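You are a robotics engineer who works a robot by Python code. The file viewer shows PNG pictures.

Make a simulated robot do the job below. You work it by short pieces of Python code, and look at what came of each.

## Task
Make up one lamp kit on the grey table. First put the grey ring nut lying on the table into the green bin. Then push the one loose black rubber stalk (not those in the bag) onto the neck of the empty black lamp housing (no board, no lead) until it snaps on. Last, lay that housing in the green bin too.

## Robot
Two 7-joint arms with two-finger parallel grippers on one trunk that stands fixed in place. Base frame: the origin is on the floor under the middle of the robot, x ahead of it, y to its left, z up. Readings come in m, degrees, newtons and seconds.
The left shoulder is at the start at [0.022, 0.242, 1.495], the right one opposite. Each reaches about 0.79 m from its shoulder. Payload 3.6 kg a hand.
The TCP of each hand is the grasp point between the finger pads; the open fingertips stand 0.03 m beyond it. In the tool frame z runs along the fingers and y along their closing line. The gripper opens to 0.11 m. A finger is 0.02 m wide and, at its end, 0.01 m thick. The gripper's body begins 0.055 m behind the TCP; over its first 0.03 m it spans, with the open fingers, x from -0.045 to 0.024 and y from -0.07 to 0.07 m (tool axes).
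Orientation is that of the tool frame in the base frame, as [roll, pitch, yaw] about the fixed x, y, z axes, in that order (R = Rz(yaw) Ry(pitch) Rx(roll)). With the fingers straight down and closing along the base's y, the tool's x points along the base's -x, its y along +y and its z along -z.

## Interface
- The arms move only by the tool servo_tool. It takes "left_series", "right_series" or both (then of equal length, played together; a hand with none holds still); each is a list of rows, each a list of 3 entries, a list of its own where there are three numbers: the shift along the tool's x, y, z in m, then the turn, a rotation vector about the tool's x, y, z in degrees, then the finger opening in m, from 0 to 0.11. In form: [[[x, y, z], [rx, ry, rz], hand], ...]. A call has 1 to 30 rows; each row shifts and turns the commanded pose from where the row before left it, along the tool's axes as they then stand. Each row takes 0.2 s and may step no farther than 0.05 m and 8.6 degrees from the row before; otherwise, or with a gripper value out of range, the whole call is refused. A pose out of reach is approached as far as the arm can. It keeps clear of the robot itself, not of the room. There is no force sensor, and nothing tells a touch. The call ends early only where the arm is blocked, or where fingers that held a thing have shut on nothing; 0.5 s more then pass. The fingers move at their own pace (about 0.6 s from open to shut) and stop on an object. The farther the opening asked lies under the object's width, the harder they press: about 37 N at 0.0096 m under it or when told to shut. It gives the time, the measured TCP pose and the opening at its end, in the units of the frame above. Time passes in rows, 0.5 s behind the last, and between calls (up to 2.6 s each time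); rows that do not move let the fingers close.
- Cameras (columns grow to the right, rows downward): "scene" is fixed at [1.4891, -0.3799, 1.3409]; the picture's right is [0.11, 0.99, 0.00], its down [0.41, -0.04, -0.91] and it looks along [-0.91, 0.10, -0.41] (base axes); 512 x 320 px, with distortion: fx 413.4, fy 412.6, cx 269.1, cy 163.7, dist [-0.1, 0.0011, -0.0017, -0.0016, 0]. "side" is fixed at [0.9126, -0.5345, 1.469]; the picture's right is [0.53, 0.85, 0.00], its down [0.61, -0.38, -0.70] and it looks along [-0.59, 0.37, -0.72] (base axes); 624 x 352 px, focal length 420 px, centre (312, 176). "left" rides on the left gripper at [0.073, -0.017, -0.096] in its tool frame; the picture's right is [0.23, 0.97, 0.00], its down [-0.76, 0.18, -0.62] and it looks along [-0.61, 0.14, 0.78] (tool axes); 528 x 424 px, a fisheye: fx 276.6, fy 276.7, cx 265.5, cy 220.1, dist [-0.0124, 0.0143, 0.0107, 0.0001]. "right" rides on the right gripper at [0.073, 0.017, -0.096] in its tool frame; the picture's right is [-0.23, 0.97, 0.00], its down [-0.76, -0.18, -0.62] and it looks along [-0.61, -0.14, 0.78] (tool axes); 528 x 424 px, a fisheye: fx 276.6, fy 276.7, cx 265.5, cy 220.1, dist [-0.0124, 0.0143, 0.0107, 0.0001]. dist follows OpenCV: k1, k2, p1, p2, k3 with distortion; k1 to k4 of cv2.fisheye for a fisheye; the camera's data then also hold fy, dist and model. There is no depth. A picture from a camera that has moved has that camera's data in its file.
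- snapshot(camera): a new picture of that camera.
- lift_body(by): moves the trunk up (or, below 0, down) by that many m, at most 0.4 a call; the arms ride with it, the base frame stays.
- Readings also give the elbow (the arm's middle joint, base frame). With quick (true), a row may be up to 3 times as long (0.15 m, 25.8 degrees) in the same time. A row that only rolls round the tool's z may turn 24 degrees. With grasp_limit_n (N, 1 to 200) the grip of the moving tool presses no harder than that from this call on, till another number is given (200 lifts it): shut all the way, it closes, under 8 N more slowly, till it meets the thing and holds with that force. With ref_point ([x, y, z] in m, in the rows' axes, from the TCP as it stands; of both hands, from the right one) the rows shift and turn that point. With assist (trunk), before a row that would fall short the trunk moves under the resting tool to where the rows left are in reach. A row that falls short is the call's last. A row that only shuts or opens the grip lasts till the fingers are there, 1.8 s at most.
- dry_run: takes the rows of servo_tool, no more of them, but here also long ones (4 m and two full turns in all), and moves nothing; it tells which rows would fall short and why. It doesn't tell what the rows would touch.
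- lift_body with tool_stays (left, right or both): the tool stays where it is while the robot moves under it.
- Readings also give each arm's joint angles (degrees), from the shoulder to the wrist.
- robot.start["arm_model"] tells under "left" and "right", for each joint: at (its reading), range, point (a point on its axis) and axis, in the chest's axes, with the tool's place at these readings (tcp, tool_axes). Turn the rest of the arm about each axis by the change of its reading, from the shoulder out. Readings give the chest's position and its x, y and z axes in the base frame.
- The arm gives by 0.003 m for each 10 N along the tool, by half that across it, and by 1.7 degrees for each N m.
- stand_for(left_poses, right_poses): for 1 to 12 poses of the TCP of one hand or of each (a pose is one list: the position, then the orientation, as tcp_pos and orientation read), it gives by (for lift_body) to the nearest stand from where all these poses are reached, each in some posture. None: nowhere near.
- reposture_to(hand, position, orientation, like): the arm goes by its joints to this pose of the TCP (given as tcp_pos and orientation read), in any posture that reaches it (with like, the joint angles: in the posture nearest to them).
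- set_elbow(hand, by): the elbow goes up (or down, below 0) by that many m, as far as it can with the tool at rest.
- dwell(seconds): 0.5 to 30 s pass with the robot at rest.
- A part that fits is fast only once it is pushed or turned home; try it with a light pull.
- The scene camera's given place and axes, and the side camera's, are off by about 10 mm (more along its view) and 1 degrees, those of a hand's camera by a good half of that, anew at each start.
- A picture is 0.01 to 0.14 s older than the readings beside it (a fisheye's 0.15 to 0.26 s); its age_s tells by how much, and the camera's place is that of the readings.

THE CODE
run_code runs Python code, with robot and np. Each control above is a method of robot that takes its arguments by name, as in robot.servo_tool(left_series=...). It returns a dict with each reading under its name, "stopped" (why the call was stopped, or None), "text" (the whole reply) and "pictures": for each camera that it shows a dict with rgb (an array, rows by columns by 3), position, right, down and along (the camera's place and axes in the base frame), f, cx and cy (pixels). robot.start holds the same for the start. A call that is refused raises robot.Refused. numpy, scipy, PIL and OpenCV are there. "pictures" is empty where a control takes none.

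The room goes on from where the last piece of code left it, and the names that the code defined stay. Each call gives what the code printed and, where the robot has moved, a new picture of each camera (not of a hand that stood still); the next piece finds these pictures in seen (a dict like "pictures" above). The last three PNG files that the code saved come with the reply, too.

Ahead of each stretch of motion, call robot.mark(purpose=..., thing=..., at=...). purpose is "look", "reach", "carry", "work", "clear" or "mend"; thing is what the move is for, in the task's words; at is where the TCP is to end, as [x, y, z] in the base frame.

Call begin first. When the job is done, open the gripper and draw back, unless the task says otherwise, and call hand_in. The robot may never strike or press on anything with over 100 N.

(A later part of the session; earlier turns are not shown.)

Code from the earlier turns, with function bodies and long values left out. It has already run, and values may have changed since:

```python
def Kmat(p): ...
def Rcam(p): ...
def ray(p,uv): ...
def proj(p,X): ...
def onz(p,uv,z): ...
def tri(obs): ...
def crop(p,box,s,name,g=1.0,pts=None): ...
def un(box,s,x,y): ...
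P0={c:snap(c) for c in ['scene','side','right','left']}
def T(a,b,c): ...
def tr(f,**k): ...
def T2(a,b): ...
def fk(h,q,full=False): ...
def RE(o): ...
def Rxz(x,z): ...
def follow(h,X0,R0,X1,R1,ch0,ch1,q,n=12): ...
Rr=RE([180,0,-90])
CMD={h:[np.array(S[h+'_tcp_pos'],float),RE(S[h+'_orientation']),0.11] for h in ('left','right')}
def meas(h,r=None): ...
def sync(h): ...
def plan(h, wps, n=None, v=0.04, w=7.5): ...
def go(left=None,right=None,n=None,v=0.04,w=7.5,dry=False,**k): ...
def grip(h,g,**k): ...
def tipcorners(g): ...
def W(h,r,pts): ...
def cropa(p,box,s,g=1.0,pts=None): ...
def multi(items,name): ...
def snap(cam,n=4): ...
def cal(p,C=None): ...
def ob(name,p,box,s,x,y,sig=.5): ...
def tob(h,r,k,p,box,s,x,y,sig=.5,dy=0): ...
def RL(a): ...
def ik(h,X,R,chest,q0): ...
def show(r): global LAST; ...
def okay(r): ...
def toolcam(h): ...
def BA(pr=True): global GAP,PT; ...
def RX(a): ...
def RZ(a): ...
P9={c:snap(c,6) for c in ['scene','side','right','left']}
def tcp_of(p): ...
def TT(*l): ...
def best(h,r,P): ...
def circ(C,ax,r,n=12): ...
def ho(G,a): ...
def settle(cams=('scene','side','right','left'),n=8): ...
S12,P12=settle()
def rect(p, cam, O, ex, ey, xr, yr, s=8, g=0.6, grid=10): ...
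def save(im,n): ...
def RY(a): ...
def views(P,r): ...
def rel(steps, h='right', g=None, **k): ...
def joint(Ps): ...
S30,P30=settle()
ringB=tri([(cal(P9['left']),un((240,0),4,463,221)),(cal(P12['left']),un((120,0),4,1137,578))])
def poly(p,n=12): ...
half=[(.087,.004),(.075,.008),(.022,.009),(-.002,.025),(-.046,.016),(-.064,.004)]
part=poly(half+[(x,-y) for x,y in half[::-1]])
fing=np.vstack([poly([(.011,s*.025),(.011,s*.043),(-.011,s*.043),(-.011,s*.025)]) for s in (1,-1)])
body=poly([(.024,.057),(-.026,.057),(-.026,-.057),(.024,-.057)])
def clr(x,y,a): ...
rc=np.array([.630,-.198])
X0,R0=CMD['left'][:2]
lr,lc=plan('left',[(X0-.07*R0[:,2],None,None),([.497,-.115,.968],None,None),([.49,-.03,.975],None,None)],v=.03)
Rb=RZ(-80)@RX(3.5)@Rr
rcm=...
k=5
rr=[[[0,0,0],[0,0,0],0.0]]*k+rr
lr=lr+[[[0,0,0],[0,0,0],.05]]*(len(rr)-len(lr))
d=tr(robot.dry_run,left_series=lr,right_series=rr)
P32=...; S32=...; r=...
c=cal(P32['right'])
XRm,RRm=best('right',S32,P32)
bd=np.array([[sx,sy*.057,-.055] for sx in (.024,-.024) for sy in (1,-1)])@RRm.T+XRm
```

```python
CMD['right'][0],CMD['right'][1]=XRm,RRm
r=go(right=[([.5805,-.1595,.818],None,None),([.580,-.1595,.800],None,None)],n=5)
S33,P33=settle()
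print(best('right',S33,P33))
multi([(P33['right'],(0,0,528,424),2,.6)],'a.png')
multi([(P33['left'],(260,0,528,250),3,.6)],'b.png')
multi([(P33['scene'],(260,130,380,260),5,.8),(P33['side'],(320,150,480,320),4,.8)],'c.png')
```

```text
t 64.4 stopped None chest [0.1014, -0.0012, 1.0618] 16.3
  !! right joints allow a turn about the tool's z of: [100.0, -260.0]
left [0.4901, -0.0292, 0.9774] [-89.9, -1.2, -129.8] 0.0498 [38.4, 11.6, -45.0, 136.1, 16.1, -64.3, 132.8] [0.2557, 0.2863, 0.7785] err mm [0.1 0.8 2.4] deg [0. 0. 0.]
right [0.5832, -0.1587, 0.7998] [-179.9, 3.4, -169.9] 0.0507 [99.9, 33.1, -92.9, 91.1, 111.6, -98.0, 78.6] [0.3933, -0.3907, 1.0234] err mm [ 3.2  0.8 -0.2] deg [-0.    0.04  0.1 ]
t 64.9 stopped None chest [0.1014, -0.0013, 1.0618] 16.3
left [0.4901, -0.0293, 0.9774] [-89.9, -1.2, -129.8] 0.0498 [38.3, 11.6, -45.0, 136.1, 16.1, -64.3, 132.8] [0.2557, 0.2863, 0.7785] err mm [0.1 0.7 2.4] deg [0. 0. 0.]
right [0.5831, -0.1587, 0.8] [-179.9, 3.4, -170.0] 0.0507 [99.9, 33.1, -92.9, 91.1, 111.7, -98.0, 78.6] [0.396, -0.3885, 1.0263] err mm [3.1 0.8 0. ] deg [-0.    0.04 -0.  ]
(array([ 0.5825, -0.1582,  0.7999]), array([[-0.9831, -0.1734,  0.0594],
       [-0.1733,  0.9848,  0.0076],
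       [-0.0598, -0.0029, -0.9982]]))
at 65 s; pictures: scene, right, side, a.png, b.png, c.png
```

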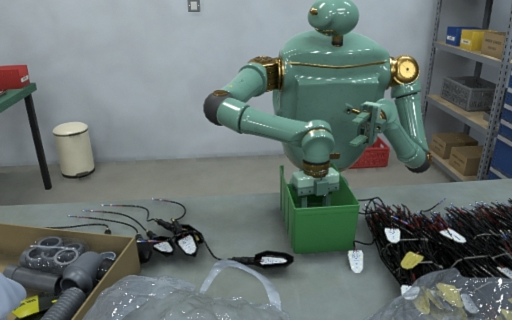

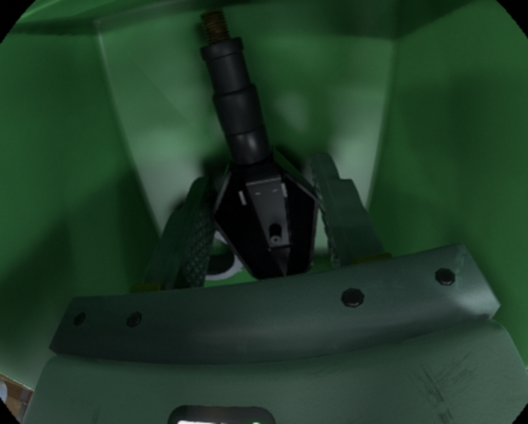

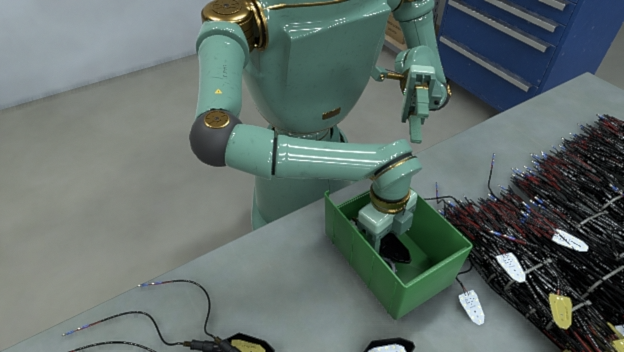

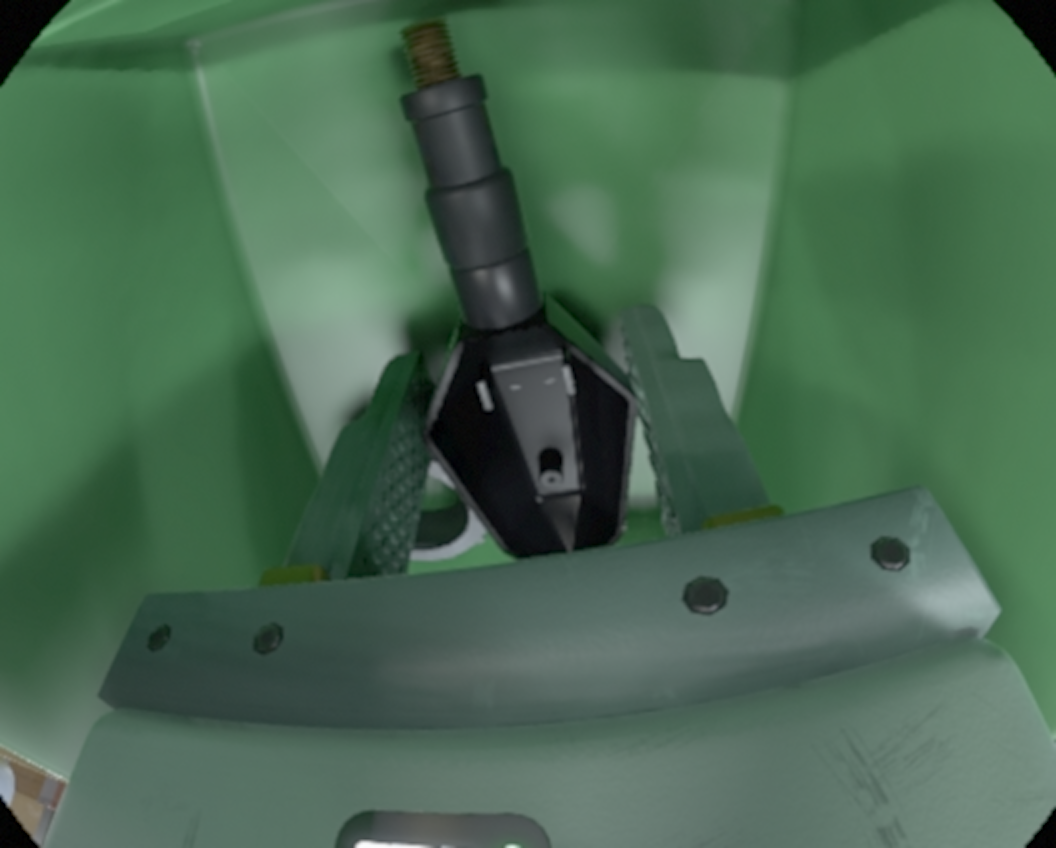

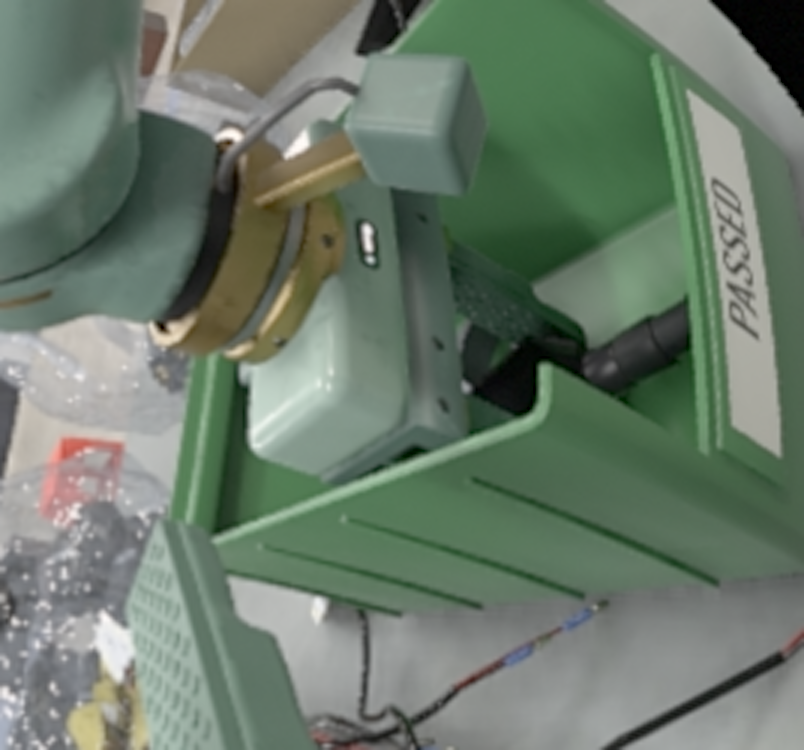

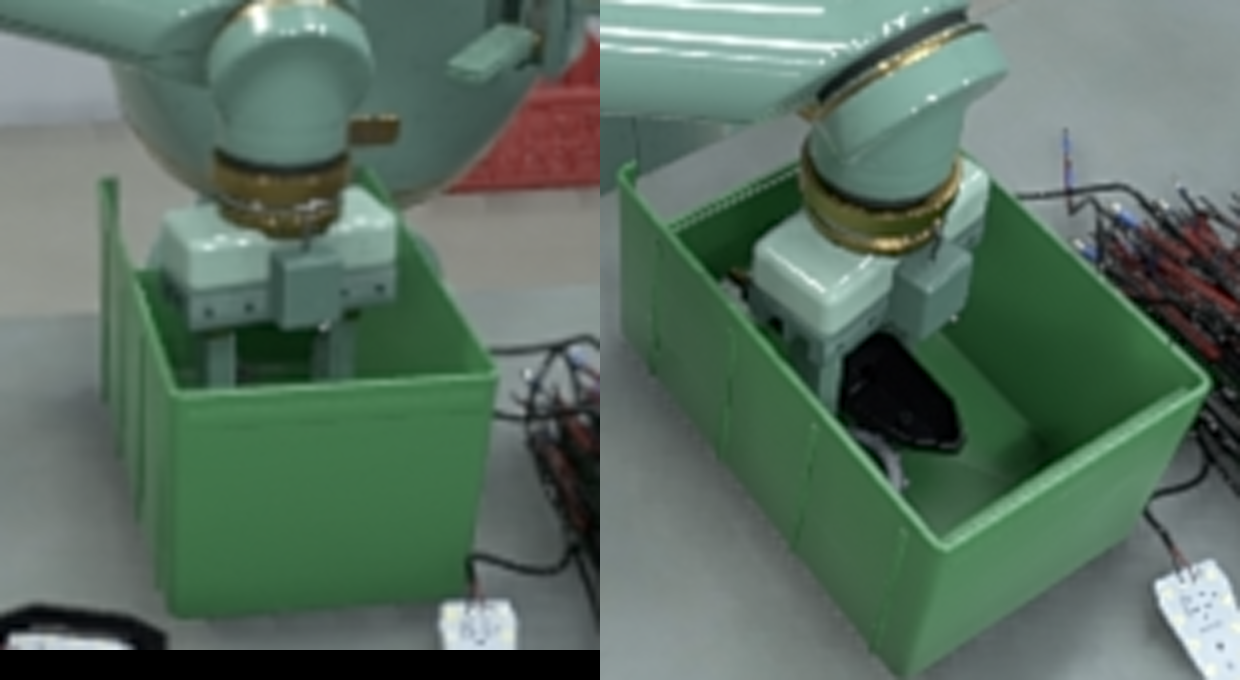

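```python
robot.mark(purpose='clear',thing='lamp housing with its stalk',at=[.52,-.25,.985])
r=grip('right',.063)
CMD['right'][0],CMD['right'][1]=best('right',S33,P33);X0=CMD['right'][0]
wr=[(X0+[0,-.002,.06],None,.063),(X0+[-.003,-.005,.13],None,.066),([.52,-.25,.985],None,.10)]
go(right=wr,dry=True,v=.032)
r=go(right=wr,v=.032)
S34,P34=settle()
multi([(P34['right'],(180,60,460,290),4,.55)],'a.png')
multi([(P34['left'],(300,0,528,220),4,.55)],'b.png')
multi([(P0['side'],(40,140,624,352),1,.8),(P34['side'],(40,140,624,352),1,.8)],'c.png')
```

```text
t 65.5 stopped None chest [0.1014, -0.0013, 1.0618] 16.3
  !! right joints allow a turn about the tool's z of: [100.0, -260.0]
left [0.4901, -0.0292, 0.9773] [-89.9, -1.2, -129.8] 0.0498 [38.3, 11.6, -45.0, 136.1, 16.1, -64.3, 132.8] [0.2557, 0.2863, 0.7785] err mm [0.1 0.8 2.3] deg [0. 0. 0.]
right [0.5833, -0.1588, 0.7996] [-179.9, 3.4, -170.0] 0.0625 [99.9, 33.1, -92.9, 91.0, 111.7, -98.0, 78.6] [0.3955, -0.3865, 1.0223] err mm [ 3.3  0.7 -0.4] deg [-0.    0.04 -0.  ]
9 rows: every row is in reach
t 67.8 stopped None chest [0.1013, -0.0013, 1.0618] 16.3
  !! right joints allow a turn about the tool's z of: [120.0, -290.0]
left [0.49, -0.0292, 0.9774] [-89.9, -1.2, -129.8] 0.0498 [38.4, 11.6, -45.0, 136.1, 16.1, -64.3, 132.8] [0.2557, 0.2863, 0.7785] err mm [0.  0.8 2.4] deg [0. 0. 0.]
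right [0.5182, -0.2506, 0.9875] [179.9, 3.8, -169.9] 0.0995 [125.8, 52.4, -92.8, 107.0, 142.3, -118.0, 85.0] [0.3211, -0.4699, 1.127] err mm [-1.8 -0.6  2.5] deg [ 0.32 -0.32  0.12]
t 68.3 stopped None chest [0.1014, -0.0013, 1.0618] 16.3
left [0.4901, -0.0293, 0.9774] [-89.9, -1.2, -129.8] 0.0498 [38.3, 11.6, -45.0, 136.1, 16.1, -64.3, 132.8] [0.2557, 0.2863, 0.7785] err mm [0.1 0.7 2.4] deg [0. 0. 0.]
right [0.5184, -0.2505, 0.9871] [180.0, 3.6, -170.0] 0.0995 [125.8, 52.3, -92.9, 106.9, 142.4, -118.2, 85.0] [0.3211, -0.4699, 1.127] err mm [-1.6 -0.5  2.1] deg [ 0.19 -0.14  0.01]
at 68 s; pictures: scene, right, side, a.png, b.png, c.png
```

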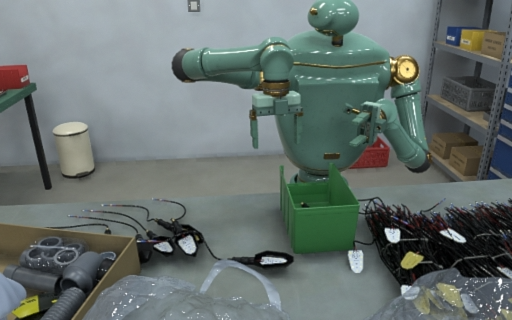

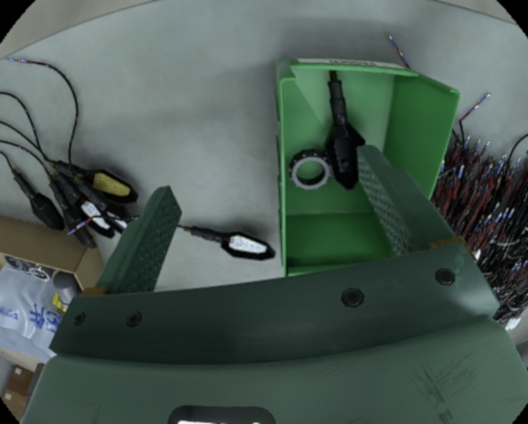

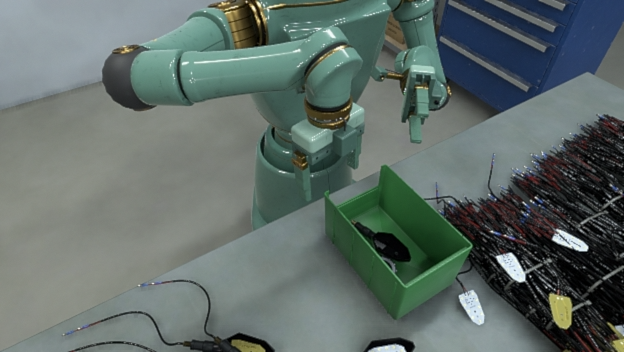

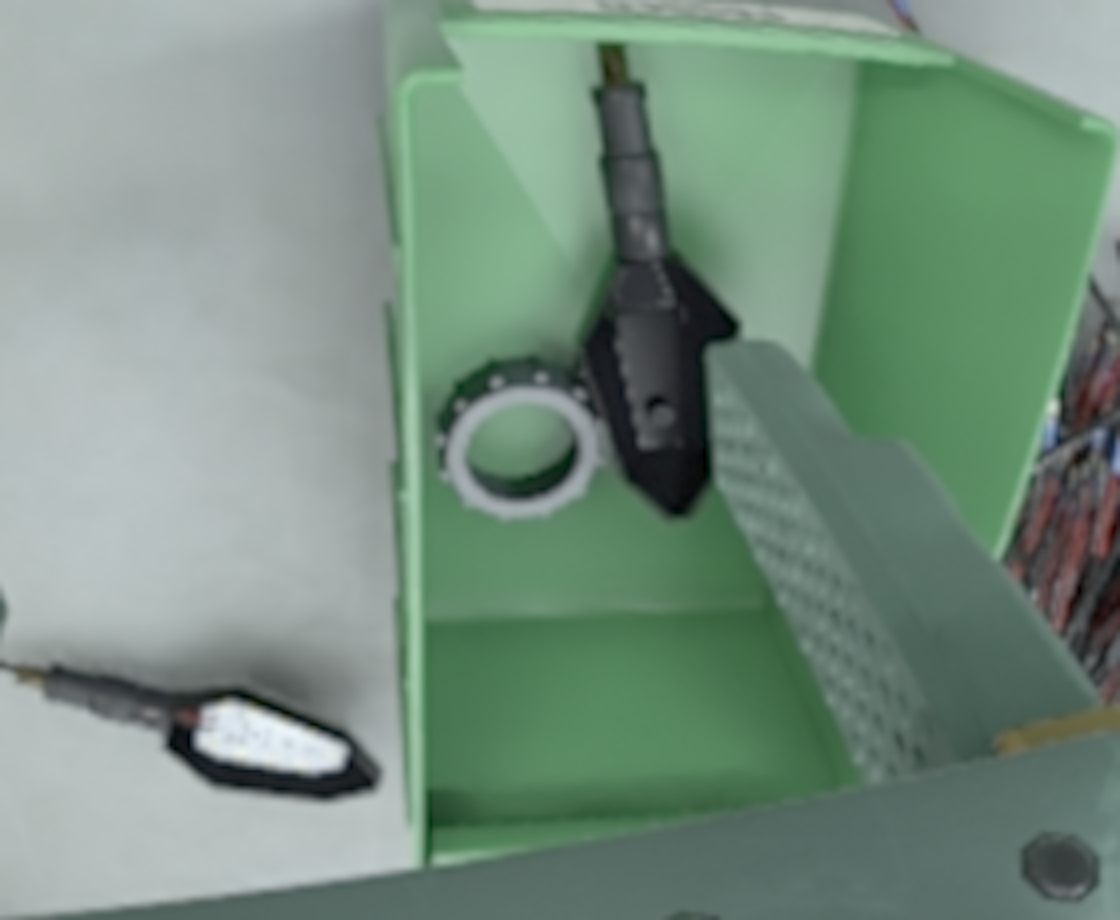

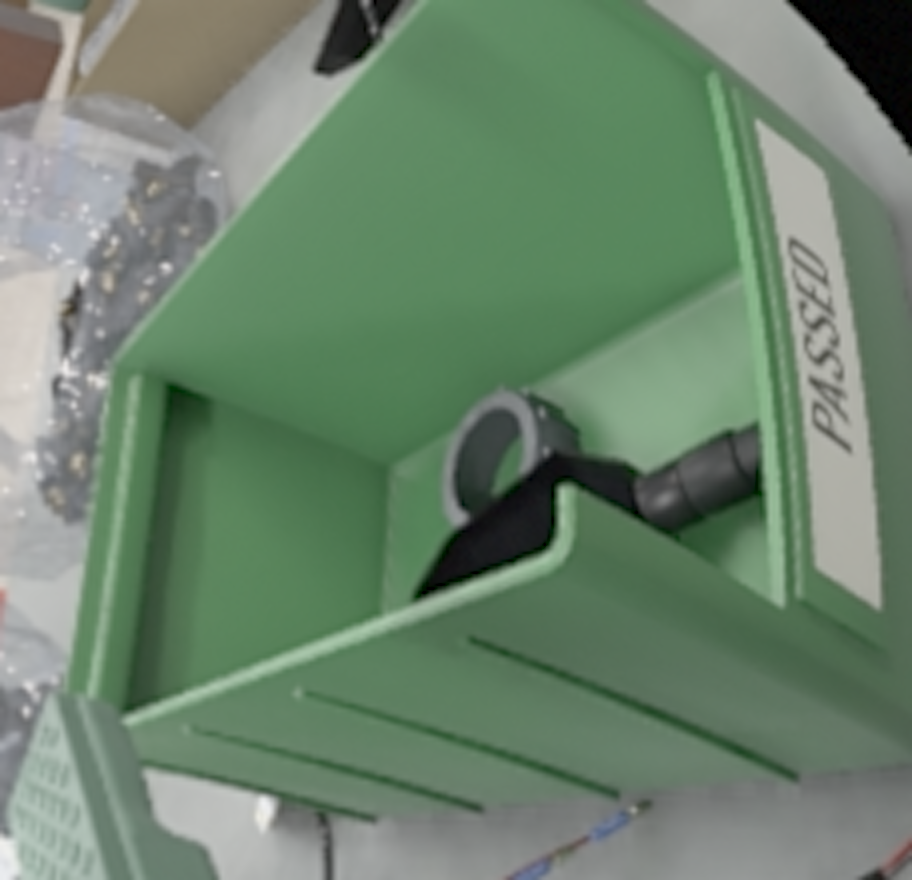

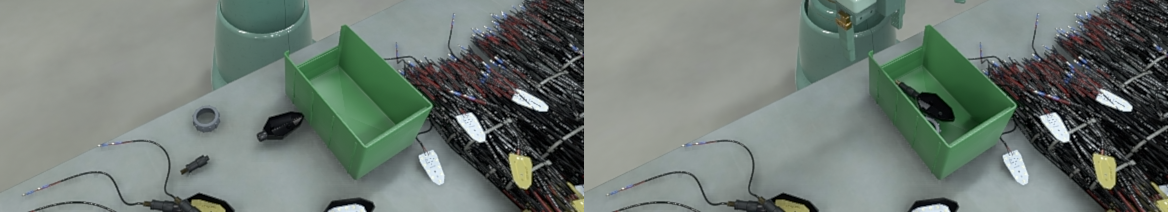

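Request:
hand_in()

```text
Handed in.
```

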